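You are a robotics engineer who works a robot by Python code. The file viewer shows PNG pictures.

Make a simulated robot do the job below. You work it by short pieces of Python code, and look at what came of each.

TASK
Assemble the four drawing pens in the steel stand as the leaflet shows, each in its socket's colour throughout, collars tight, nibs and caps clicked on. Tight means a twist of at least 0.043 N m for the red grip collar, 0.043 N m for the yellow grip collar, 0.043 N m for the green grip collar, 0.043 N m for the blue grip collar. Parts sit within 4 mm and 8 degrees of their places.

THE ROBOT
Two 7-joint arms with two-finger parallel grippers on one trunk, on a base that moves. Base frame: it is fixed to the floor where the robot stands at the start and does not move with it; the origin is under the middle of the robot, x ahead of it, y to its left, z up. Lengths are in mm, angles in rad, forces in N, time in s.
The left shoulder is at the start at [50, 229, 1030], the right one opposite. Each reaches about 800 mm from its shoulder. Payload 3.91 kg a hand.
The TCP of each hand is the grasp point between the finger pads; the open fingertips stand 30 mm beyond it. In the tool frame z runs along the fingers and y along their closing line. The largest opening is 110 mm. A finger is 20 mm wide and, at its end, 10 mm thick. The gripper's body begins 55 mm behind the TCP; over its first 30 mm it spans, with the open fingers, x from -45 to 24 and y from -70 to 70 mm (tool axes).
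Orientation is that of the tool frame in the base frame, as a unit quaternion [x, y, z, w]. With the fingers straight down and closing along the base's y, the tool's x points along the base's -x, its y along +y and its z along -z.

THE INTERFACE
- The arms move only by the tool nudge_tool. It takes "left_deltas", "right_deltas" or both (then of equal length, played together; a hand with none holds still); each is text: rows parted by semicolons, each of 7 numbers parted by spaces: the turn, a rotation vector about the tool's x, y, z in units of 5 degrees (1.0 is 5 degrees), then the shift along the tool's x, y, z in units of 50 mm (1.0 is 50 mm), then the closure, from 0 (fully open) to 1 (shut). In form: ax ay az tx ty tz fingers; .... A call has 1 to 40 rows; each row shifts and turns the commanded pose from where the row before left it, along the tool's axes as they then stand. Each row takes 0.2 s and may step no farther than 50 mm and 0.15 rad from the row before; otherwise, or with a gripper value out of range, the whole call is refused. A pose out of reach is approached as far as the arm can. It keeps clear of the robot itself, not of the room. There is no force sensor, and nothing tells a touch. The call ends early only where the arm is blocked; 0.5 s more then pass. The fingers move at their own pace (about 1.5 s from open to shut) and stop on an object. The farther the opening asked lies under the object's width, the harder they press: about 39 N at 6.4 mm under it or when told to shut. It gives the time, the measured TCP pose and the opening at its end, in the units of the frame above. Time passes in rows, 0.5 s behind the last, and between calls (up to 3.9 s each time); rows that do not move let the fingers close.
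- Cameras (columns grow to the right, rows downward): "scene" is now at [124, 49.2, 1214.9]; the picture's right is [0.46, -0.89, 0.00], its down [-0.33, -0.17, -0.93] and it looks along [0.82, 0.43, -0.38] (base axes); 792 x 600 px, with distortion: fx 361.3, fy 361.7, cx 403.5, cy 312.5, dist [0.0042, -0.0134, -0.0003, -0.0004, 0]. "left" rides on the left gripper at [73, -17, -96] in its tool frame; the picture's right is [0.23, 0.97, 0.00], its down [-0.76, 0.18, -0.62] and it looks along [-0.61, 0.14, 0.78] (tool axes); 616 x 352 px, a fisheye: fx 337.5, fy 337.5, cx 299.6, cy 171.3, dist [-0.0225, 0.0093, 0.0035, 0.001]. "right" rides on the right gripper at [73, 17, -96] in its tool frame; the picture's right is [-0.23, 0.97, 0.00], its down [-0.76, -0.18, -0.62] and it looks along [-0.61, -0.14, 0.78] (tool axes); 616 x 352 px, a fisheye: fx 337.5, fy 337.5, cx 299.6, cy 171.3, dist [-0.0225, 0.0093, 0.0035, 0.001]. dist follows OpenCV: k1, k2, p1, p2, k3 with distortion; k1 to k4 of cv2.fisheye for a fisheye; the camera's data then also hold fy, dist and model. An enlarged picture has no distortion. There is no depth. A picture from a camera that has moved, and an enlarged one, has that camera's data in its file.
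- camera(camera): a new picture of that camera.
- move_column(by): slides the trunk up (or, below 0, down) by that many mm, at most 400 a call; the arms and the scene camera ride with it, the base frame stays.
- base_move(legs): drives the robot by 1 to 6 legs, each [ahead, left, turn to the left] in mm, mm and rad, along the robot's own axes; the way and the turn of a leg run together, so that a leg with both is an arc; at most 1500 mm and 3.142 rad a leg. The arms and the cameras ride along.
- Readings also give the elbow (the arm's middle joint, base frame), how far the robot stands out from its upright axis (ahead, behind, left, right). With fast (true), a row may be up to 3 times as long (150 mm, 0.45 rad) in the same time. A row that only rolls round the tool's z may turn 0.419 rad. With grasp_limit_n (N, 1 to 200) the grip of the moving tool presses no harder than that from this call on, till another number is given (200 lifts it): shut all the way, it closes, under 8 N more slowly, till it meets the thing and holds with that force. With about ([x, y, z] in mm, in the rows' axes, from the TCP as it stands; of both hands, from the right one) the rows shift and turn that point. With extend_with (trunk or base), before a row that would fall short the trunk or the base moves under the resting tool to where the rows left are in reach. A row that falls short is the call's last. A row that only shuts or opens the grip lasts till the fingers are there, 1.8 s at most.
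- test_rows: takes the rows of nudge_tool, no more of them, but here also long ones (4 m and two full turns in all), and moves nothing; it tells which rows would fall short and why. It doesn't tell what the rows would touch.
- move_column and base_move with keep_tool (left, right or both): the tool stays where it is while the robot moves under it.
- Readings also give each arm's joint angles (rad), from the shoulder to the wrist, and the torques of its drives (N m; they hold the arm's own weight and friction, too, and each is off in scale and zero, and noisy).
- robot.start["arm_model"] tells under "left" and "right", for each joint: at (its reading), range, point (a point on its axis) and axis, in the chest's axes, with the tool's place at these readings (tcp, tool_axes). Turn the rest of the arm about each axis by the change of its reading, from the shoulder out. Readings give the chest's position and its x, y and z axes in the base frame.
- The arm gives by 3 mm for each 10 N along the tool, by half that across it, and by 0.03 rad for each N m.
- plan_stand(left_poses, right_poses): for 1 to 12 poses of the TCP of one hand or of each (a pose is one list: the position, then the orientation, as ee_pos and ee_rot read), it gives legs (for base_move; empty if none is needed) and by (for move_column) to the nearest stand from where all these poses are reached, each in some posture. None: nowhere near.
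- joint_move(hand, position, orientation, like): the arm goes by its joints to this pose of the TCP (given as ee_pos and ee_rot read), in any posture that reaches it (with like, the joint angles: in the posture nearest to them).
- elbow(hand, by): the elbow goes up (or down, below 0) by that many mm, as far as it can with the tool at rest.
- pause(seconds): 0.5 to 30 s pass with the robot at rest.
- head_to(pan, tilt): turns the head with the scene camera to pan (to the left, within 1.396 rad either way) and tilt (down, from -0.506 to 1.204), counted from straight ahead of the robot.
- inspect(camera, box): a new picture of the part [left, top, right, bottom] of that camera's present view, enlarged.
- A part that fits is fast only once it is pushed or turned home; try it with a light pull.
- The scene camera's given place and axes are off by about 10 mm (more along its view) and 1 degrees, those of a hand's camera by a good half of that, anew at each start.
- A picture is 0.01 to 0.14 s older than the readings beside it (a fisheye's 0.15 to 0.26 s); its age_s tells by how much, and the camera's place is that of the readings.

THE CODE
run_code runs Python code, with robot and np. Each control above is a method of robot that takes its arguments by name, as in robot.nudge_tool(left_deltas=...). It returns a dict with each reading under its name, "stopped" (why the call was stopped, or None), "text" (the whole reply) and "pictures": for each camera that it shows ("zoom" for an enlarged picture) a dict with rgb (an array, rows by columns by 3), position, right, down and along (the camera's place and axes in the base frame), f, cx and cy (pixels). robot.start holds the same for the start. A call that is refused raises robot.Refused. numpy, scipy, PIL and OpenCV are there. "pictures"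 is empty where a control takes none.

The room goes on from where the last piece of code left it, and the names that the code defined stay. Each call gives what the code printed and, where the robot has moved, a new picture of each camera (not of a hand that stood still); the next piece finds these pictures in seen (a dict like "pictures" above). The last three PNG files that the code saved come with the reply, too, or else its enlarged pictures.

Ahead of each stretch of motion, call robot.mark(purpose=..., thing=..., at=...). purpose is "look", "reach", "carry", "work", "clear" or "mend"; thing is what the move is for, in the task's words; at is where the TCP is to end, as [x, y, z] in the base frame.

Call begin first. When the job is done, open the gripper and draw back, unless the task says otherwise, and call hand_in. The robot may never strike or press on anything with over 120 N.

Request:
begin()

```text
The code runs in /workdir/runs/start0.
clock: 0.0
left_ee_pos: [389.1, 304.7, 1028.9]
left_ee_rot: [-0.001, 1.0, 0.001, -0.001]
left_opening: 109.8
left_joint angles: [-0.3, 2.293, 0.538, 1.862, 2.265, -1.497, 0.572]
left_joint torques: [7.83, 5.36, 4.16, -3.28, 0.06, 0.06, 0.0]
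left_elbow: [128.0, 455.5, 1229.4]
right_ee_pos: [289.1, -342.0, 1033.2]
right_ee_rot: [0.0, 1.0, 0.0, -0.001]
right_opening: 109.9
right_joint angles: [0.089, 1.916, 0.449, 2.142, -0.974, 1.799, -2.435]
right_joint torques: [5.21, 7.61, 3.88, -2.58, -0.01, -0.01, -0.1]
right_elbow: [59.1, -519.2, 1142.2]
trunk travel left (down, up): [-250.0, 253.0]
robot x, y, heading: [-1.2, -3.1, -0.002]
stands out: [437.0, 295.0, 530.0, 590.0]
chest position: [0.1, -0.1, 1030.8]
chest axes: [[1.0, 0.0, 0.0], [0.0, 1.0, 0.0], [0.0, 0.0, 1.0]]
head pan, tilt: [0.48, 0.386]
at 0 s; pictures: scene, right, left
```

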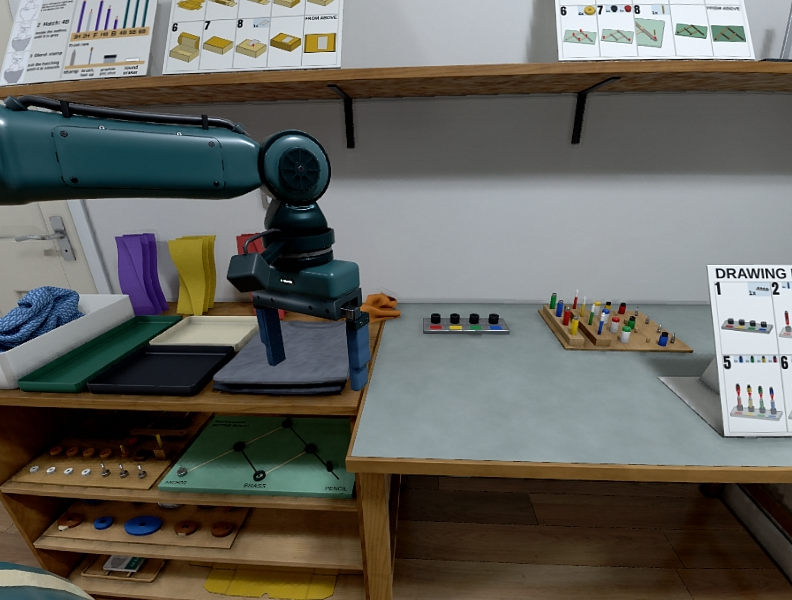

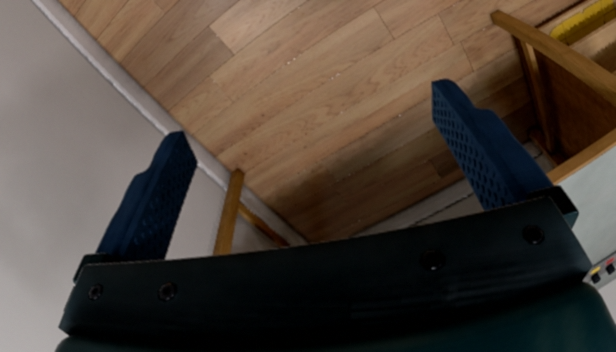

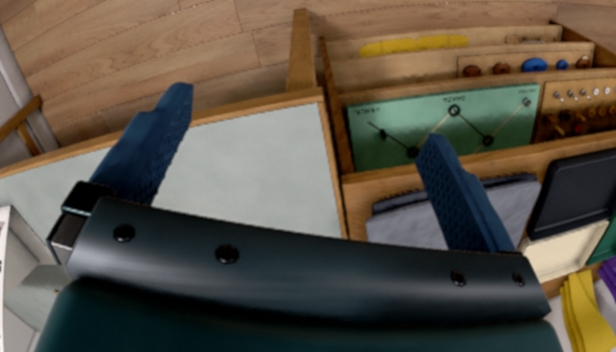

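```python
import json
print({k:(v if k!='pictures' else None) for k,v in robot.start.items() if k not in('text',)})
from PIL import Image
def save(p,name): Image.fromarray(np.asarray(p['rgb']).astype('uint8')).save(name)
r=robot.inspect(camera='scene',box=[400,270,720,380])
save(r['pictures']['zoom'],'z1.png')
print({k:v for k,v in r['pictures']['zoom'].items() if k!='rgb'}, r['pictures']['zoom']['rgb'].shape)
print({k:v for k,v in robot.start['pictures']['scene'].items() if k!='rgb'})
```

```text
{'stopped': None, 'clock': 0.0, 'left_ee_pos': [389.1, 304.7, 1028.9], 'left_ee_rot': [-0.001, 1.0, 0.001, -0.001], 'left_opening': 109.8, 'left_joint angles': [-0.3, 2.293, 0.538, 1.862, 2.265, -1.497, 0.572], 'left_joint torques': [7.83, 5.36, 4.16, -3.28, 0.06, 0.06, 0.0], 'left_elbow': [128.0, 455.5, 1229.4], 'right_ee_pos': [289.1, -342.0, 1033.2], 'right_ee_rot': [0.0, 1.0, 0.0, -0.001], 'right_opening': 109.9, 'right_joint angles': [0.089, 1.916, 0.449, 2.142, -0.974, 1.799, -2.435], 'right_joint torques': [5.21, 7.61, 3.88, -2.58, -0.01, -0.01, -0.1], 'right_elbow': [59.1, -519.2, 1142.2], 'trunk travel left (down, up)': [-250.0, 253.0], 'robot x, y, heading': [-1.2, -3.1, -0.002], 'stands out': [437.0, 295.0, 530.0, 590.0], 'chest position': [0.1, -0.1, 1030.8], 'chest axes': [[1.0, 0.0, 0.0], [0.0, 1.0, 0.0], [0.0, 0.0, 1.0]], 'head pan, tilt': [0.48, 0.386], 'pictures': None, 'arm_model': {'left': {'at': [-0.30002, 2.29354, 0.53774, 1.86174, 2.26491, -1.49802, 0.57282], 'range': [[-1.15192, 2.96706], [-0.40143, 2.56563], [-2.56563, 2.56563], [0.03491, 2.51327], [-2.86234, 2.86234], [-2.00713, 2.00713], [-3.00197, 3.00197]], 'point': [[50.0, 164.6, 0.0], [50.0, 229.0, 0.0], [68.2, 298.8, 58.8], [129.3, 454.7, 198.1], [218.9, 415.3, 203.9], [390.0, 305.2, 189.0], [390.0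, 305.2, 134.0]], 'axis': [[0.0, -1.0, 0.0], [0.9554, 0.0, -0.2955], [-0.1954, -0.75, -0.6319], [0.2989, 0.5681, -0.7668], [-0.8387, 0.5397, 0.0729], [-0.5411, -0.8409, 0.0002], [0.0002, 0.0001, 1.0]], 'slides': [False, False, False, False, False, False, False], 'tcp': [389.9, 305.2, -1.0], 'tool_axes': [[-1.0, -0.001, 0.0002], [-0.001, 1.0, -0.0001], [-0.0002, -0.0001, -1.0]]}, 'right': {'at': [0.08971, 1.91637, 0.44872, 2.14169, -0.97407, 1.80031, -2.43456], 'range': [[-1.15192, 2.96706], [-0.40143, 2.56563], [-2.56563, 2.56563], [0.03491, 2.51327], [-2.86234, 2.86234], [-2.00713, 2.00713], [-3.00197, 3.00197]], 'point': [[50.0, -164.6, 0.0], [50.0, -229.0, 0.0], [47.2, -316.5, 31.4], [57.8, -517.7, 114.3], [137.7, -471.3, 147.1], [288.8, -342.4, 193.6], [288.8, -342.4, 138.6]], 'axis': [[0.0, -1.0, 0.0], [-0.996, 0.0, -0.0896], [-0.0304, -0.9409, 0.3373], [-0.508, 0.3052, 0.8055], [0.7407, 0.6321, 0.2277], [-0.6491, 0.7607, 0.0], [0.0001, 0.0001, -1.0]], 'slides': [False, False, False, False, False, False, False], 'tcp': [288.8, -342.3, 3.6], 'tool_axes': [[-1.0, 0.0005, -0.0001], [0.0005, 1.0, 0.0001], [0.0001, 0.0001, -1.0]]}}}
{'position': array([ 124. ,   49.2, 1214.9]), 'right': array([ 0.4612, -0.8873,  0.    ]), 'down': array([-0.334 , -0.1736, -0.9265]), 'along': array([ 0.8221,  0.4273, -0.3764]), 'f': 888.1, 'cx': 8.6, 'cy': 269.0, 'age_s': 0.077} (600, 792, 3)
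{'position': array([ 124. ,   49.2, 1214.9]), 'right': array([ 0.4612, -0.8873,  0.    ]), 'down': array([-0.334 , -0.1736, -0.9265]), 'along': array([ 0.8221,  0.4273, -0.3764]), 'f': 361.3, 'cx': 403.5, 'cy': 312.5, 'fy': 361.7, 'dist': array([ 0.0042, -0.0134, -0.0003, -0.0004,  0.    ]), 'model': 'radial', 'age_s': 0.077}
at 0 s; pictures: z1.png
```

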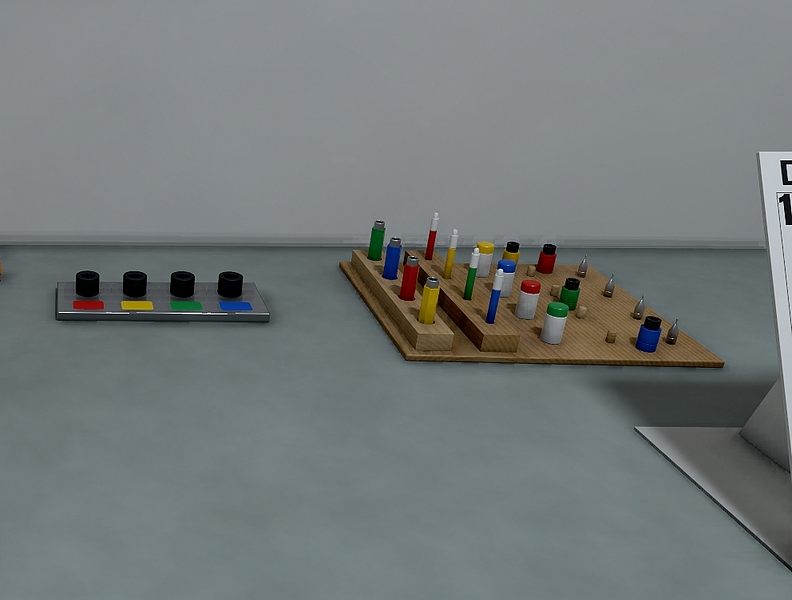

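```python
S0=robot.start['pictures']['scene']
zs0=robot.inspect(camera='scene',box=[415,295,515,345])['pictures']['zoom']
zt0=robot.inspect(camera='scene',box=[535,275,700,360])['pictures']['zoom']
save(zs0,'zs0.png');save(zt0,'zt0.png')
robot.mark(purpose='look',thing='leaflet',at=[289,-342,1033])
r=robot.head_to(pan=-0.2,tilt=0.45)
print(r['text'])
```

```text
clock: 1.4
left_ee_pos: [389.2, 304.7, 1029.0]
left_ee_rot: [-0.001, 1.0, 0.001, -0.001]
left_opening: 109.8
left_joint angles: [-0.3, 2.293, 0.538, 1.862, 2.265, -1.497, 0.572]
left_joint torques: [8.18, 4.8, 4.05, -3.38, 0.09, 0.01, 0.04]
left_elbow: [128.0, 455.5, 1229.4]
right_ee_pos: [289.1, -342.0, 1033.2]
right_ee_rot: [0.0, 1.0, 0.0, -0.001]
right_opening: 109.9
right_joint angles: [0.089, 1.916, 0.449, 2.142, -0.974, 1.799, -2.435]
right_joint torques: [5.1, 7.51, 4.06, -2.85, 0.03, 0.01, -0.11]
right_elbow: [59.1, -519.2, 1142.2]
trunk travel left (down, up): [-250.0, 253.0]
robot x, y, heading: [-1.2, -3.1, -0.002]
stands out: [437.0, 295.0, 530.0, 590.0]
chest position: [0.1, -0.1, 1030.8]
chest axes: [[1.0, 0.0, 0.0], [0.0, 1.0, 0.0], [0.0, 0.0, 1.0]]
head pan, tilt: [-0.201, 0.45]
at 1 s; pictures: scene, zs0.png, zt0.png
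```

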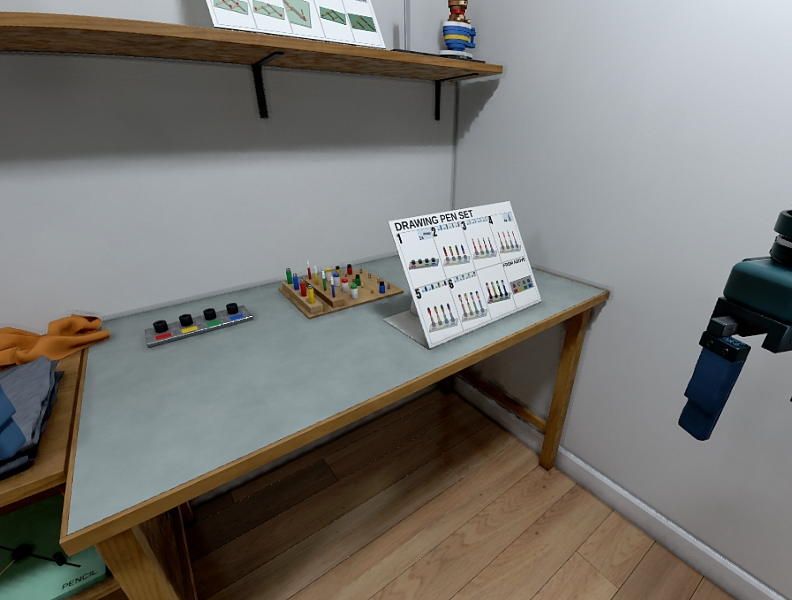

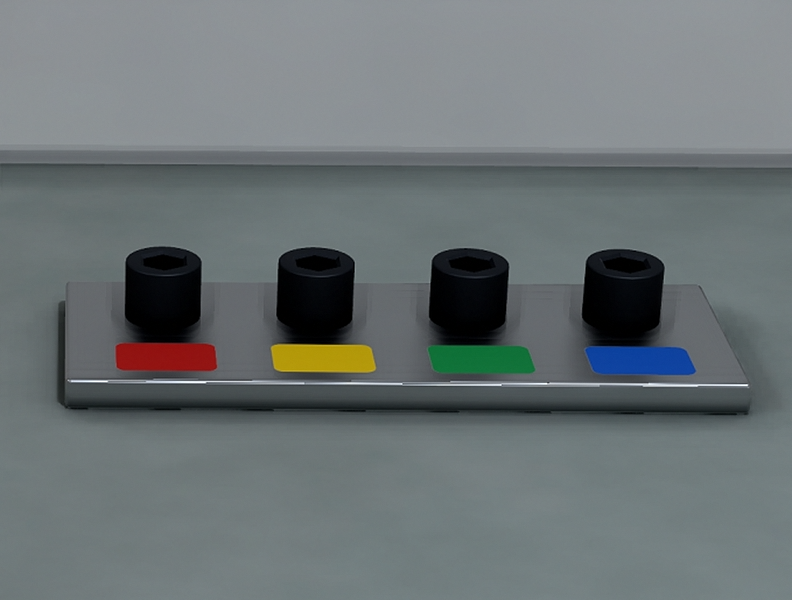

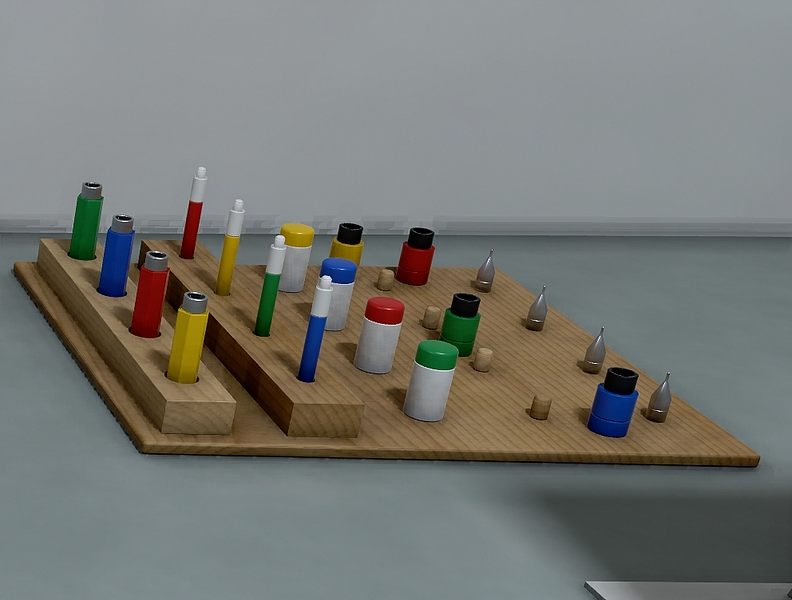

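```python
S1=seen['scene']
zl=robot.inspect(camera='scene',box=[380,195,550,355])['pictures']['zoom']
save(zl,'zl.png')
zl1=robot.inspect(camera='scene',box=[390,210,525,290])['pictures']['zoom']
save(zl1,'zl1.png')
zl2=robot.inspect(camera='scene',box=[410,255,545,345])['pictures']['zoom']
save(zl2,'zl2.png')
zs1=robot.inspect(camera='scene',box=[135,285,267,365])['pictures']['zoom']
zt1=robot.inspect(camera='scene',box=[273,245,410,330])['pictures']['zoom']
```

```text
at 1 s; pictures: zl.png, zl1.png, zl2.png
```

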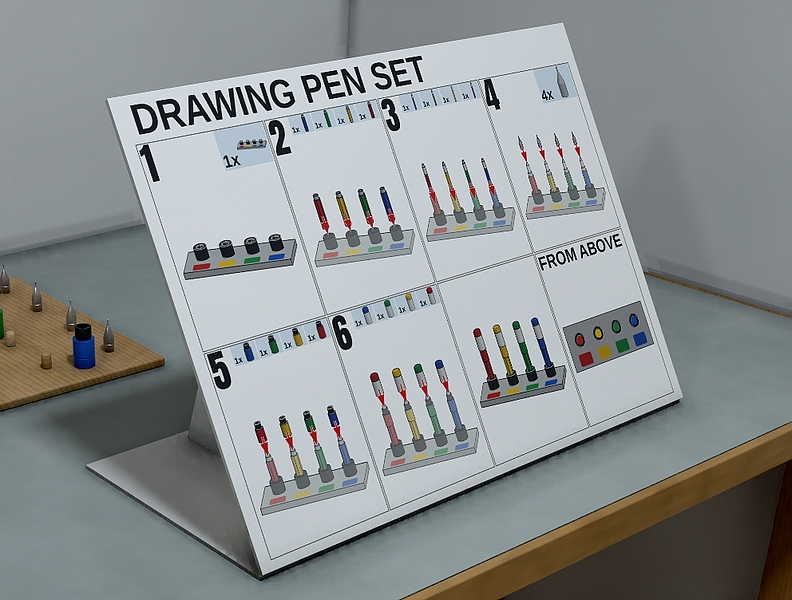

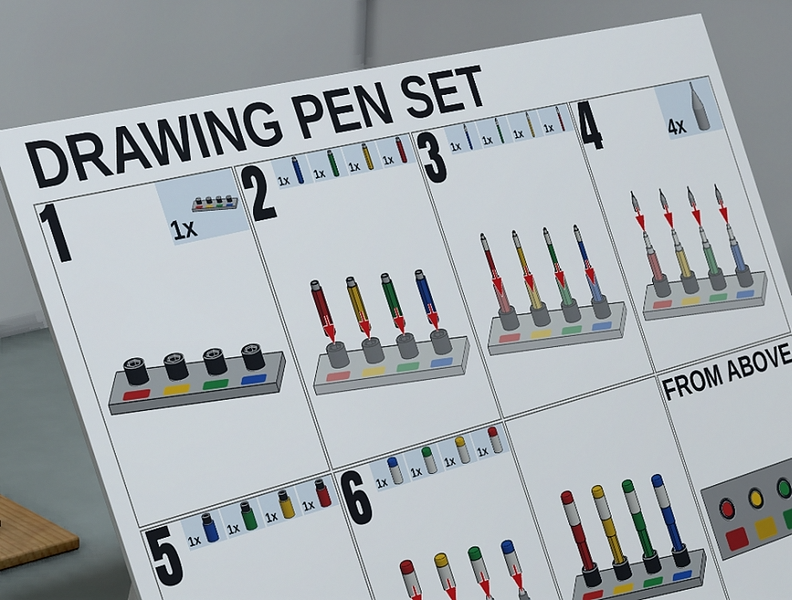

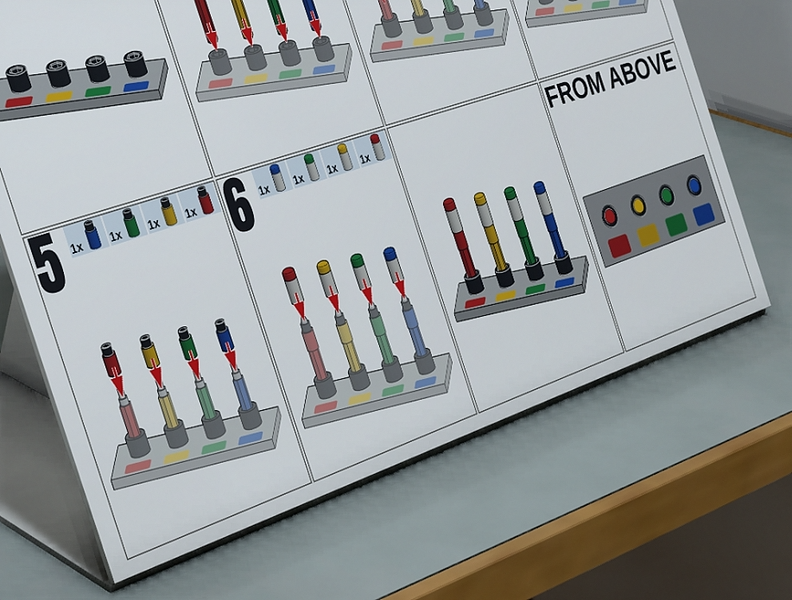

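```python
import cv2
from scipy.spatial.transform import Rotation as Rot
np.set_printoptions(precision=2,suppress=True,linewidth=150)
def camR(p): return np.array([p['right'],p['down'],p['along']],float).T
def camK(p): return np.array([[p['f'],0,p['cx']],[0,p.get('fy',p['f']),p['cy']],[0,0,1.]])
def norm_pt(p,u,v):
    K=camK(p); pt=np.array([[[u,v]]],float)
    if p.get('model')=='fisheye': x=cv2.fisheye.undistortPoints(pt,K,np.array(p['dist'],float))[0,0]
    elif 'dist' in p: x=cv2.undistortPoints(pt,K,np.array(p['dist'],float))[0,0]
    else: x=np.array([(u-p['cx'])/p['f'],(v-p['cy'])/p['f']])
    return np.array([x[0],x[1],1.])
def ray(p,u,v):
    d=camR(p)@norm_pt(p,u,v); return np.array(p['position'],float),d/np.linalg.norm(d)
def onz(p,u,v,z):
    o,d=ray(p,u,v); return o+d*(z-o[2])/d[2]
def proj(p,X):
    X=np.atleast_2d(np.array(X,float)); c=(X-np.array(p['position']))@camR(p)
    K=camK(p)
    if p.get('model')=='fisheye': return cv2.fisheye.projectPoints(c[None],np.zeros(3),np.zeros(3),K,np.array(p['dist'],float))[0][0]
    d=np.array(p['dist'],float) if 'dist' in p else np.zeros(5)
    return cv2.projectPoints(c,np.zeros(3),np.zeros(3),K,d)[0][:,0]
def tri(rays):
    A=np.zeros((3,3));b=np.zeros(3)
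    for o,d in rays:
        M=np.eye(3)-np.outer(d,d);A+=M;b+=M@o
    X=np.linalg.solve(A,b)
    return X,[round(float(np.linalg.norm(np.cross(X-o,d))),2) for o,d in rays]
L0=robot.start['pictures']['left'];R0=robot.start['pictures']['right']
print({k:v for k,v in L0.items() if k!='rgb'})
print({k:v for k,v in S1.items() if k!='rgb'})
print(tri([ray(S0,347,458),ray(S1,60,541),ray(L0,323,90)]))
print(tri([ray(S0,347,458),ray(L0,323,90)]))
save(zs1,'zs1.png');save(zt1,'zt1.png')
```

```text
{'position': array([ 317. ,  287.2, 1125.5]), 'right': array([-0.23,  0.97, -0.  ]), 'down': array([0.76, 0.18, 0.62]), 'along': array([ 0.61,  0.14, -0.78]), 'f': 337.5, 'cx': 299.6, 'cy': 171.3, 'fy': 337.5, 'dist': array([-0.02,  0.01,  0.  ,  0.  ]), 'model': 'fisheye', 'age_s': 0.242}
{'position': array([ 132.7,  -21.1, 1208.1]), 'right': array([-0.2 , -0.98,  0.  ]), 'down': array([-0.43,  0.09, -0.9 ]), 'along': array([ 0.88, -0.18, -0.43]), 'f': 361.3, 'cx': 403.5, 'cy': 312.5, 'fy': 361.7, 'dist': array([ 0.  , -0.01, -0.  , -0.  ,  0.  ]), 'model': 'radial', 'age_s': 0.097}
(array([483.59, 346.43, 763.48]), [9.01, 5.28, 11.44])
(array([475.61, 344.16, 776.28]), [9.49, 9.49])
at 1 s; pictures: zs1.png, zt1.png
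```

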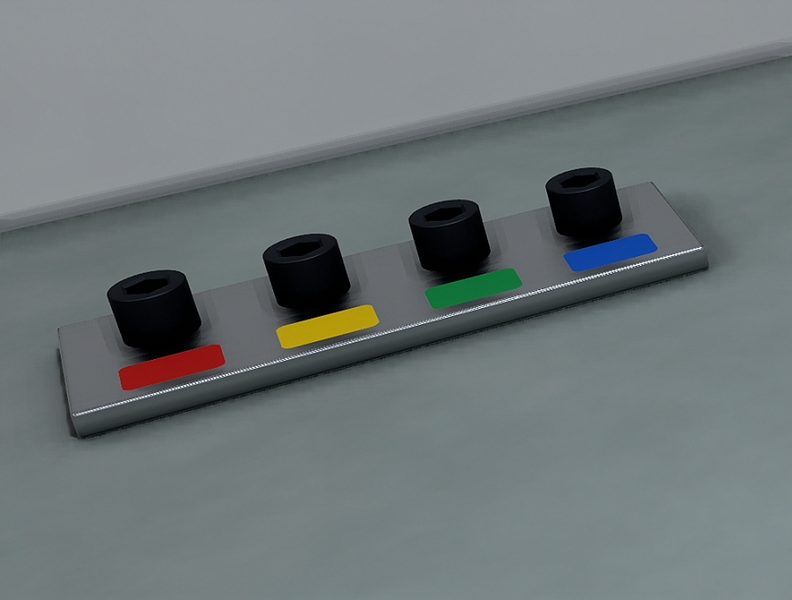

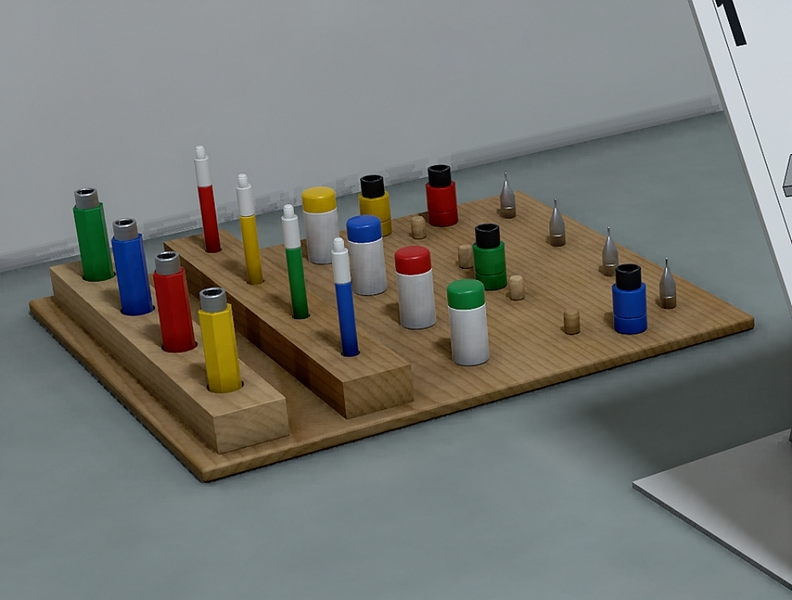

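```python
for z in (750,770):
  print('z',z)
  for n,(p,u,v) in dict(tFL=(S1,60,541),tFR=(S1,608,293),tFL0=(S0,347,458),tF0=(S0,790,468),tBL=(S0,388,305),tB0=(S0,700,305),
    stFL=(zs1,79,437),stFR=(zs1,709,267),trFL=(zt1,205,482),trFR=(zt1,753,328),trBL=(zt1,28,312),trBR=(zt1,520,196),
    lfFL=(S1,429,349),lfFR=(S1,541,301),lfBL=(S1,383,320),wallcorner=(S1,455,243)).items():
    print(n,onz(p,u,v,z))
print(onz(S1,556,470,0),onz(S1,790,590,0),onz(S1,735,599,0),onz(S1,547,468,0))
```

```text
z 750
tFL [494.56 351.26 750.  ]
tFR [1072.81 -898.34  750.  ]
tFL0 [506.11 357.11 750.  ]
tF0 [ 823.71 -318.12  750.  ]
tBL [1177.26  659.58  750.  ]
tB0 [1697.22 -341.71  750.  ]
stFL [992.84 436.21 750.  ]
stFR [1102.63  211.48  750.  ]
trFL [1074.99   59.53  750.  ]
trFR [1212.7  -240.37  750.  ]
trBL [1320.41  167.32  750.  ]
trBR [1469.02 -133.31  750.  ]
lfFL [ 852.27 -230.43  750.  ]
lfFR [1057.97 -647.78  750.  ]
lfBL [1027.11 -144.71  750.  ]
wallcorner [1771.53 -609.53  750.  ]
z 770
tFL [478.76 335.01 770.  ]
tFR [1031.77 -860.04  770.  ]
tFL0 [489.67 343.87 770.  ]
tF0 [ 793.61 -302.32  770.  ]
tBL [1131.95  633.32  770.  ]
tB0 [1629.54 -324.89  770.  ]
stFL [955.29 416.24 770.  ]
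stFR [1060.28  201.33  770.  ]
trFL [1033.85   56.01  770.  ]
trFR [1165.55 -230.8   770.  ]
trBL [1268.55  159.1   770.  ]
trBR [1410.68 -128.41  770.  ]
lfFL [ 820.86 -221.29  770.  ]
lfFR [1017.57 -620.42  770.  ]
lfBL [ 988.07 -139.31  770.  ]
wallcorner [1699.98 -583.84  770.  ]
[1027.21 -833.14    0.  ] [  465.73 -1279.96     0.  ] [  491.73 -1090.17     0.  ] [1043.55 -802.84    0.  ]
at 1 s; pictures: none, as the robot has not moved
```

```python
th=0.431
n_=np.array([np.cos(th),np.sin(th),0]);l_=np.array([-np.sin(th),np.cos(th),0]);zz=np.array([0,0,1.])
def T(a,b,z): return a*n_+b*l_+z*zz
def toT(X): return np.array([X@n_,X@l_,X[2]])
def ori(yaw,tilt,flip=False):
    # yaw: heading of the fingers (base frame); tilt from straight down; flip: camera on the upper/far side
    f=np.array([np.cos(yaw),np.sin(yaw),0]);l=np.array([-np.sin(yaw),np.cos(yaw),0])
    z=np.sin(tilt)*f-np.cos(tilt)*zz
    y=-l if flip else l
    x=np.cross(y,z)
    return np.array([x,y,z]).T
def q(Rm): return Rot.from_matrix(Rm).as_quat()
def pose(X,Rm): return [float(v) for v in list(X)+list(q(Rm))]
pts=[T(1110,-55,830),T(1110,-230,830),T(1020,-420,820),T(1210,-420,820),T(1020,-680,790),T(1210,-680,790)]
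for tilt in (0,0.65):
  for sub in (pts[:2],pts[2:],pts):
    for h in ('left','right'):
        try:
            r=robot.plan_stand(**{h+'_poses':[pose(X,ori(th,tilt,True)) for X in sub]})
            print(tilt,len(sub),h,r['text'][:300].replace('\n',' | '))
        except Exception as e: print('ERR',e)
for n,(p,u,v) in dict(lfTL=(S0,708,265),lfBLc=(S0,723,436)).items(): print(n,ray(p,u,v))
print(toT(tri([ray(S0,708,265),ray(S1,388,221)])[0]),toT(tri([ray(S0,723,436),ray(S1,429,349)])[0]))
```

```text
0 2 left legs: [[450.0, -75.0, 0.0], [0.0, 0.0, -1.047]] | by: 0.0
0 2 right legs: [[375.0, 0.0, 0.0], [0.0, 0.0, 1.571]] | by: 0.0
0 4 left legs: None | by: None
0 4 right legs: None | by: None
0 6 left legs: None | by: None
0 6 right legs: None | by: None
0.65 2 left legs: [[450.0, -75.0, 0.0]] | by: 0.0
0.65 2 right legs: [[300.0, 75.0, 0.0], [0.0, 0.0, 1.571]] | by: 0.0
0.65 4 left legs: [[525.0, -300.0, 0.0], [0.0, 0.0, -1.047]] | by: 0.0
0.65 4 right legs: [[525.0, -300.0, 0.0], [0.0, 0.0, 1.571]] | by: 0.0
0.65 6 left legs: None | by: None
0.65 6 right legs: None | by: None
lfTL (array([ 124. ,   49.2, 1214.9]), array([ 0.95, -0.23, -0.19]))
lfBLc (array([ 124. ,   49.2, 1214.9]), array([ 0.81, -0.31, -0.5 ]))
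[ 819.89 -547.74 1038.41] [ 680.5  -565.58  754.55]
at 1 s; pictures: scene
```

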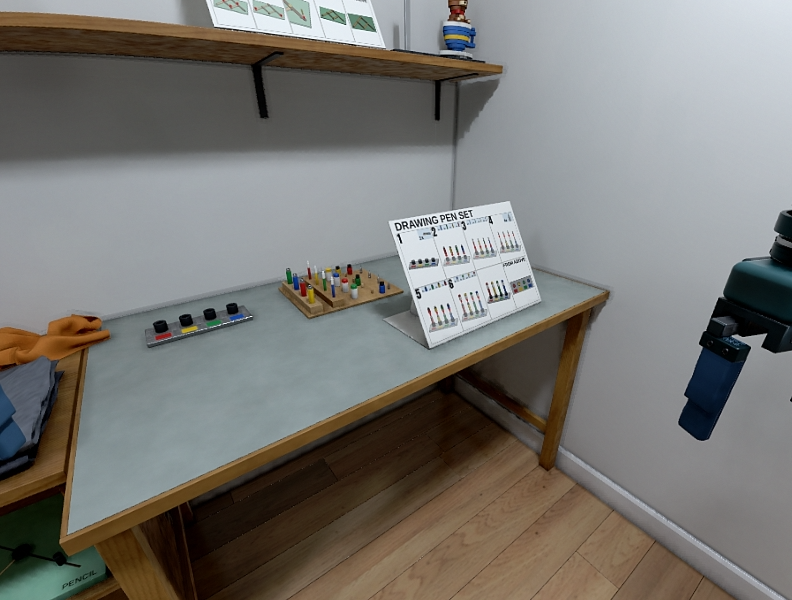

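```python
robot.mark(purpose='look',thing='room for the base at the table',at=[289,-342,1033])
r=robot.head_to(pan=0.35,tilt=1.2)
for a in (1150,1200,1250,1300,1400):
  for b in (100,-150,-400):
    r=robot.plan_stand(left_poses=[pose(T(a,b,830),ori(th,0,True))])
    lg=r.get('legs')
    print(a,b,lg,r.get('by'),None if not lg else toT(np.array([lg[0][0],lg[0][1],0])))
```

```text
1150 100 None None None
1150 -150 [[450.0, -75.0, 0.0], [0.0, 0.0, -1.047]] 0.0 [ 377.51 -256.14    0.  ]
1150 -400 [[450.0, -75.0, 0.0], [0.0, 0.0, -1.047]] 0.0 [ 377.51 -256.14    0.  ]
1200 100 None None None
1200 -150 None None None
1200 -400 None None None
1250 100 None None None
1250 -150 None None None
1250 -400 None None None
1300 100 None None None
1300 -150 None None None
1300 -400 None None None
1400 100 None None None
1400 -150 None None None
1400 -400 None None None
at 3 s; pictures: scene
```

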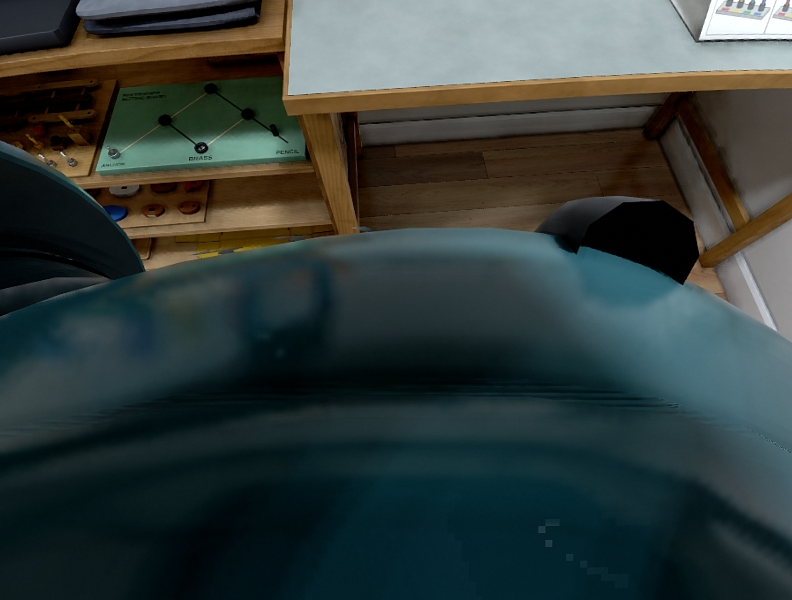

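```python
import time
def ps(hand,poses):
    r=robot.plan_stand(**{hand+'_poses':poses});lg=r.get('legs')
    if not lg: return lg,r.get('by')
    return toT(np.array([lg[0][0],lg[0][1],0]))[:2],lg,r.get('by')
for X in ([-1200,0,830],[-1500,0,830],[-2000,0,830],[0,1500,830]):
    print(X,ps('left',[pose(X,ori(0,0))]))
t0=time.time()
for b in (-100,-250,-400,-550):
  for a in (1160,1175,1190):
    print(a,b,ps('left',[pose(T(a,b,830),ori(th,0,True))]))
print(time.time()-t0)
```

```text
[-1200, 0, 830] (array([-382.99,  423.76]), [[-525.0, 225.0, 0.0], [0.0, 0.0, 1.571]], -100.0)
[-1500, 0, 830] (None, None)
[-2000, 0, 830] (None, None)
[0, 1500, 830] (array([344.67, 749.55]), [[0.0, 825.0, 0.0]], 0.0)
1160 -100 (array([ 377.51, -256.14]), [[450.0, -75.0, 0.0], [0.0, 0.0, -1.047]], 0.0)
1175 -100 (None, None)
1190 -100 (None, None)
1160 -250 (array([ 377.51, -256.14]), [[450.0, -75.0, 0.0], [0.0, 0.0, -1.047]], 0.0)
1175 -250 (array([ 377.51, -256.14]), [[450.0, -75.0, 0.0], [0.0, 0.0, -1.047]], 0.0)
1190 -250 (None, None)
1160 -400 (array([ 377.51, -256.14]), [[450.0, -75.0, 0.0], [0.0, 0.0, -1.047]], 0.0)
1175 -400 (array([ 377.51, -256.14]), [[450.0, -75.0, 0.0], [0.0, 0.0, -1.047]], 0.0)
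1190 -400 (None, None)
1160 -550 (array([ 351.65, -491.9 ]), [[525.0, -300.0, 0.0], [0.0, 0.0, -1.047]], 0.0)
1175 -550 (None, None)
1190 -550 (None, None)
5.710001230239868
at 3 s; pictures: scene
```

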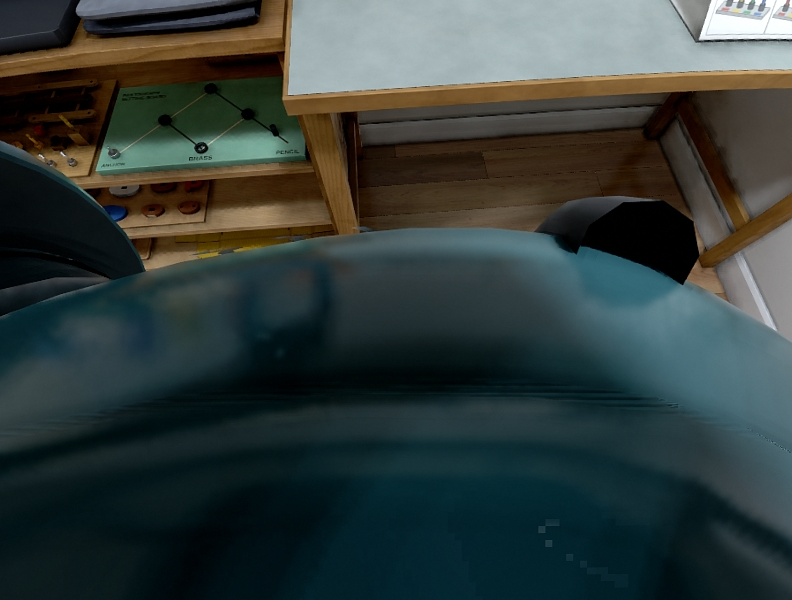

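```python
ZT=757
def onT(p,u,v,z): return toT(onz(p,u,v,z))
def height(p,base,u,v):
    o,d=ray(p,u,v); t=((base[:2]-o[:2])@d[:2])/(d[:2]@d[:2]); return o[2]+t*d[2]
items={'barG':((85,255),(92,184),ZT+30),'barB':((114,291),(124,218),ZT+30),'barR':((146,332),(157,255),ZT+30),'barY':((182,377),(196,297),ZT+30),
'carR':((188,256),(202,168),ZT+30),'carY':((223,292),(239,201),ZT+30),'carG':((262,333),(280,237),ZT+30),'carB':((306,378),(327,277),ZT+30),
'capY':((289,287),(297,228),ZT+6),'capB':((330,324),(339,263),ZT+6),'capR':((374,367),(386,303),ZT+6),'capG':((424,413),(438,347),ZT+6),
'colR':((413,280),(422,231),ZT+6),'colG':((456,350),(466,297),ZT+6),'colB':((608,429),(622,373),ZT+6),
'nib4':((484,290),(492,249),ZT+6),'nib3':((534,328),(544,286),ZT+6),'nib2':((592,371),(603,327),ZT+6),'nib1':((656,418),(669,372),ZT+6),
'peg1':((539,416),(542,397),ZT+6),'peg2':((481,368),(484,350),ZT+6),'peg3':((430,326),(433,308),ZT+6),'peg4':((384,288),(386,271),ZT+6)}
for k,(b,t,z) in items.items():
    B=onz(zt0,*b,z); print(k,toT(B),round(height(zt0,B,*t)-ZT,1), 'mm/px',round(np.linalg.norm(B-zt0['position'])/zt0['f'],3))
for u,v in ((163,262),(316,263),(469,264),(624,264)):
    print(onT(zs0,u,v,ZT+35))
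print('shelf',[toT(tri([ray(S0,*a),ray(S1,*b)])[0]) for a,b in [((577,143),(264,117)),((617,78),(281,54))]])
print([onT(S1,503,65,z) for z in (1350,1400,1450)],[onT(S1,0,14,z) for z in (1350,1400,1450)])
```

```text
barG [1246.48 -438.48  787.  ] 80.7 mm/px 0.737
barB [1182.49 -435.89  787.  ] 80.0 mm/px 0.704
barR [1117.02 -432.62  787.  ] 80.3 mm/px 0.671
barY [1052.91 -429.91  787.  ] 79.9 mm/px 0.639
carR [1247.97 -507.85  787.  ] 92.8 mm/px 0.753
carY [1184.19 -505.64  787.  ] 92.1 mm/px 0.721
carG [1118.91 -502.85  787.  ] 92.5 mm/px 0.688
carB [1055.   -500.82  787.  ] 92.7 mm/px 0.657
capY [1254.43 -582.54  763.  ] 48.7 mm/px 0.778
capB [1191.1  -581.22  763.  ] 48.3 mm/px 0.747
capR [1124.84 -577.58  763.  ] 48.5 mm/px 0.715
capG [1061.59 -575.82  763.  ] 47.9 mm/px 0.685
colR [1271.58 -674.13  763.  ] 42.0 mm/px 0.811
colG [1153.19 -641.62  763.  ] 41.8 mm/px 0.746
colB [1045.8  -670.53  763.  ] 41.0 mm/px 0.707
nib4 [1255.39 -713.41  763.  ] 35.7 mm/px 0.814
nib3 [1190.89 -710.56  763.  ] 35.3 mm/px 0.784
nib2 [1125.39 -708.53  763.  ] 35.3 mm/px 0.754
nib1 [1061.48 -706.9   763.  ] 35.3 mm/px 0.725
peg1 [1060.85 -640.6   763.  ] 17.9 mm/px 0.704
peg2 [1126.54 -642.78  763.  ] 18.0 mm/px 0.734
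peg3 [1190.93 -644.76  763.  ] 18.6 mm/px 0.765
peg4 [1255.75 -646.85  763.  ] 18.3 mm/px 0.796
[1155.81  -55.69  792.  ]
[1157.65 -114.53  792.  ]
[1159.49 -173.27  792.  ]
[1162.37 -232.86  792.  ]
shelf [array([1248.38, -430.91, 1266.16]), array([1151.87, -463.87, 1400.67])]
[array([ 737.08, -798.41, 1350.  ]), array([  957.42, -1053.45,  1400.  ]), array([ 1177.76, -1308.49,  1450.  ])] [array([ 816.01,    4.4 , 1350.  ]), array([1064.16,   32.23, 1400.  ]), array([1312.32,   60.07, 1450.  ])]
at 3 s; pictures: none, as the robot has not moved
```

```python
for z in (950,1080):
  for a,b in ((1175,-300),(1200,-300),(1230,-300),(1260,-300)):
    print(z,a,b,ps('left',[pose(T(a,b,z),ori(th,0,True))]))
for a in (950,1000,1025,1050,1080):
    r=robot.plan_stand(left_poses=[pose(T(a,0,900),ori(th,0))],right_poses=[pose(T(a,-460,900),ori(th,0))])
    lg=r.get('legs');print('both',a,lg,r.get('by'),None if not lg else toT(np.array([lg[0][0],lg[0][1],0])))
for tilt in (0.3,0.45,0.6,0.8):
  for nm,X in (('nib4',T(1215,-700,795)),('nib1',T(1030,-695,795))):
    for yaw in (0,-0.5):
        print(tilt,nm,yaw,ps('left',[pose(X,ori(th+yaw,tilt,True))]))
```

```text
950 1175 -300 (array([ 377.51, -256.14]), [[450.0, -75.0, 0.0], [0.0, 0.0, -1.047]], 100.0)
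950 1200 -300 (None, None)
950 1230 -300 (None, None)
950 1260 -300 (None, None)
1080 1175 -300 (None, None)
1080 1200 -300 (None, None)
1080 1230 -300 (None, None)
1080 1260 -300 (None, None)
both 950 [[450.0, 0.0, 0.0], [0.0, 0.0, 0.524]] 0.0 [ 408.85 -188.      0.  ]
both 1000 [[450.0, 0.0, 0.0], [0.0, 0.0, 0.524]] 0.0 [ 408.85 -188.      0.  ]
both 1025 None None None
both 1050 None None None
both 1080 None None None
0.3 nib4 0 (array([ 357.13, -659.51]), [[600.0, -450.0, 0.0], [0.0, 0.0, -1.047]], 0.0)
0.3 nib4 -0.5 (array([ 357.13, -659.51]), [[600.0, -450.0, 0.0], [0.0, 0.0, -1.047]], 0.0)
0.3 nib1 0 (array([ 357.13, -659.51]), [[600.0, -450.0, 0.0], [0.0, 0.0, -0.262]], 0.0)
0.3 nib1 -0.5 (array([ 357.13, -659.51]), [[600.0, -450.0, 0.0], [0.0, 0.0, -0.262]], 0.0)
0.45 nib4 0 (array([ 357.13, -659.51]), [[600.0, -450.0, 0.0], [0.0, 0.0, -1.047]], 0.0)
0.45 nib4 -0.5 (array([ 357.13, -659.51]), [[600.0, -450.0, 0.0], [0.0, 0.0, -1.047]], 0.0)
0.45 nib1 0 (array([ 351.65, -491.9 ]), [[525.0, -300.0, 0.0], [0.0, 0.0, -0.524]], 0.0)
0.45 nib1 -0.5 (array([ 351.65, -491.9 ]), [[525.0, -300.0, 0.0], [0.0, 0.0, -0.524]], 0.0)
0.6 nib4 0 (array([ 357.13, -659.51]), [[600.0, -450.0, 0.0], [0.0, 0.0, -1.047]], -100.0)
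0.6 nib4 -0.5 (array([ 357.13, -659.51]), [[600.0, -450.0, 0.0], [0.0, 0.0, -1.047]], -100.0)
0.6 nib1 0 (array([ 357.13, -659.51]), [[600.0, -450.0, 0.0]], 0.0)
0.6 nib1 -0.5 (array([ 357.13, -659.51]), [[600.0, -450.0, 0.0]], 0.0)
0.8 nib4 0 (array([ 357.13, -659.51]), [[600.0, -450.0, 0.0], [0.0, 0.0, -1.047]], -100.0)
0.8 nib4 -0.5 (array([ 357.13, -659.51]), [[600.0, -450.0, 0.0], [0.0, 0.0, -1.047]], -100.0)
0.8 nib1 0 (array([ 357.13, -659.51]), [[600.0, -450.0, 0.0]], 0.0)
0.8 nib1 -0.5 (array([ 351.65, -491.9 ]), [[525.0, -300.0, 0.0], [0.0, 0.0, -0.262]], 0.0)
at 3 s; pictures: scene
```

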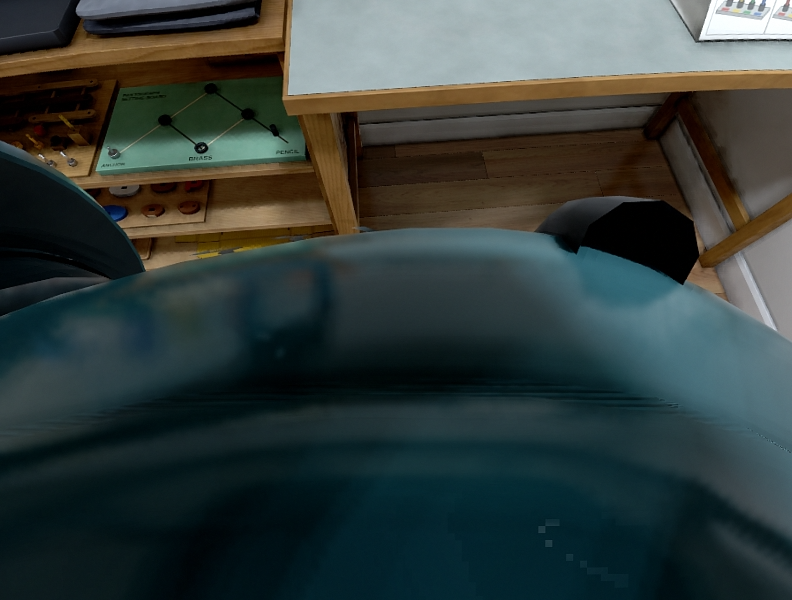

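```python
from scipy.optimize import least_squares
AM=robot.start['arm_model']
def fk(hand,qj):
    m=AM[hand];R=np.eye(3);t=np.zeros(3);pts=[]
    for i in range(7):
        p=np.array(m['point'][i]);a=np.array(m['axis'][i]);a=a/np.linalg.norm(a)
        pts.append(R@p+t)
        Ri=Rot.from_rotvec(a*(qj[i]-m['at'][i])).as_matrix()
        t=t+R@(p-Ri@p);R=R@Ri
    return R@np.array(m['tcp'])+t,R@np.array(m['tool_axes']).T,np.array(pts)
for qq in ([0]*7,[0,np.pi/2,0,0,0,0,0],[np.pi/2,0,0,0.5,0,0,0]):
    P,Rm,pts=fk('left',qq);print(P,'\n',Rm,'\n',pts)
LO=np.array(AM['left']['range'])[:,0];HI=np.array(AM['left']['range'])[:,1]
def ik(hand,P,Rm,q0,elb=None,w=0.02):
    def f(qj):
        p,R,pts=fk(hand,qj)
        r=[p-P,200*Rot.from_matrix(R@Rm.T).as_rotvec(),0.05*(qj-q0)]
        if elb is not None: r.append(w*(pts[3]-elb))
        return np.concatenate(r)
    s=least_squares(f,np.clip(q0,LO+1e-3,HI-1e-3),bounds=(LO,HI),max_nfev=60)
    return s.x,np.linalg.norm(s.fun[:6])
```

```text
[  50.03  229.01 -799.95] 
 [[-1.  0.  0.]
 [ 0.  1. -0.]
 [-0. -0. -1.]] 
 [[  50.    164.6     0.  ]
 [  50.    229.      0.  ]
 [  50.02  228.99  -93.06]
 [  70.05  228.96 -309.95]
 [  50.06  229.   -405.94]
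 [  50.05  228.99 -609.95]
 [  50.07  229.   -664.95]]
[  49.98 1028.95    0.01] 
 [[-1.  0.  0.]
 [ 0.  0.  1.]
 [ 0.  1. -0.]] 
 [[ 50.   164.6    0.  ]
 [ 50.   229.     0.  ]
 [ 50.01 322.06  -0.01]
 [ 70.04 538.95  -0.04]
 [ 50.03 634.94   0.  ]
 [ 50.02 838.95  -0.01]
 [ 50.03 893.95  -0.  ]]
[799.57 228.99 237.4 ] 
 [[ 0.48 -0.    0.88]
 [ 0.    1.   -0.  ]
 [-0.88  0.    0.48]] 
 [[ 50.   164.6    0.  ]
 [ 50.   229.     0.  ]
 [143.06 228.99   0.02]
 [359.95 228.96  20.05]
 [453.78 229.    48.53]
 [632.81 228.98 146.33]
 [681.07 228.99 172.71]]
at 3 s; pictures: none, as the robot has not moved
```

```python
def Rz(a): return Rot.from_rotvec([0,0,a]).as_matrix()
def Ry(a): return Rot.from_rotvec([0,a,0]).as_matrix()
def Rx(a): return Rot.from_rotvec([a,0,0]).as_matrix()
# zero-posture axes
def axes0():
    m=AM['left'];R=np.eye(3);out=[]
    for i in range(7):
        a=np.array(m['axis'][i]);a/=np.linalg.norm(a);out.append(R@a)
        R=R@Rot.from_rotvec(a*(0-m['at'][i])).as_matrix()
    return np.array(out)
print(axes0())
SH=np.array([50,229,0.]);R0t=np.diag([-1.,1,-1])
def wrap(a): return (a+np.pi)%(2*np.pi)-np.pi
def aik(P,Rm,psi):
    # chest frame; psi: swivel of the elbow from up, + toward the left of the shoulder-wrist line
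    W=P-190*Rm[:,2];d=W-SH;D=np.linalg.norm(d);l1=np.hypot(310,20);l2=np.hypot(300,20)
    if D>=l1+l2: return []
    bend=np.arccos((D*D-l1*l1-l2*l2)/(2*l1*l2));q4=bend+np.arctan2(20,310)+np.arctan2(20,300)
    u=d/D;up=zz-u*u[2];up/=np.linalg.norm(up);lf=np.cross(up,u)
    e=np.cos(psi)*up+np.sin(psi)*lf
    w0=np.array([20,0,-310.])+Ry(-q4)@np.array([-20,0,-300.]);u0=w0/np.linalg.norm(w0)
    e0=np.array([20,0,-310.]);e0=e0-u0*(e0@u0);e0/=np.linalg.norm(e0)
    R3=np.array([u,e,np.cross(u,e)]).T@np.array([u0,e0,np.cross(u0,e0)])
    A=axes0_
    out=[]
    a,b,c=Rot.from_matrix(R3).as_euler('YXZ')
    for (a1,b1,c1) in ((a,b,c),(a+np.pi,np.pi-b,c+np.pi)):
        q1,q2,q3=wrap(a1*A[0,1]),wrap(b1*A[1,0]),wrap(c1*A[2,2])
        Rw=(R3@Ry(-q4)).T@Rm@R0t.T
        x,y,z=Rot.from_matrix(Rw).as_euler('ZYZ')
        for (x1,y1,z1) in ((x,y,z),(x+np.pi,-y,z+np.pi)):
            qj=np.array([q1,q2,q3,q4,wrap(x1*A[4,2]),wrap(y1*A[5,1]),wrap(z1*A[6,2])])
            if np.all(qj>LO) and np.all(qj<HI): out.append(qj)
    return out
axes0_=np.round(axes0())
P,Rm,pts=fk('left',AM['left']['at'])
for psi in np.arange(0,1,0.2):
    for qj in aik(P,Rm,psi): print(round(psi,1),qj,np.linalg.norm(fk('left',qj)[0]-P))
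```

```text
[[ 0. -1.  0.]
 [ 1.  0.  0.]
 [-0.  0.  1.]
 [-0. -1.  0.]
 [-0.  0.  1.]
 [-0. -1.  0.]
 [-0.  0.  1.]]
0.8 [-0.19  2.48  0.3   1.86  2.44 -1.35  0.42] 0.07308611709885639
0.8 [-0.19  2.48  0.3   1.86 -0.7   1.35 -2.72] 0.08464755671654373
at 3 s; pictures: none, as the robot has not moved
```

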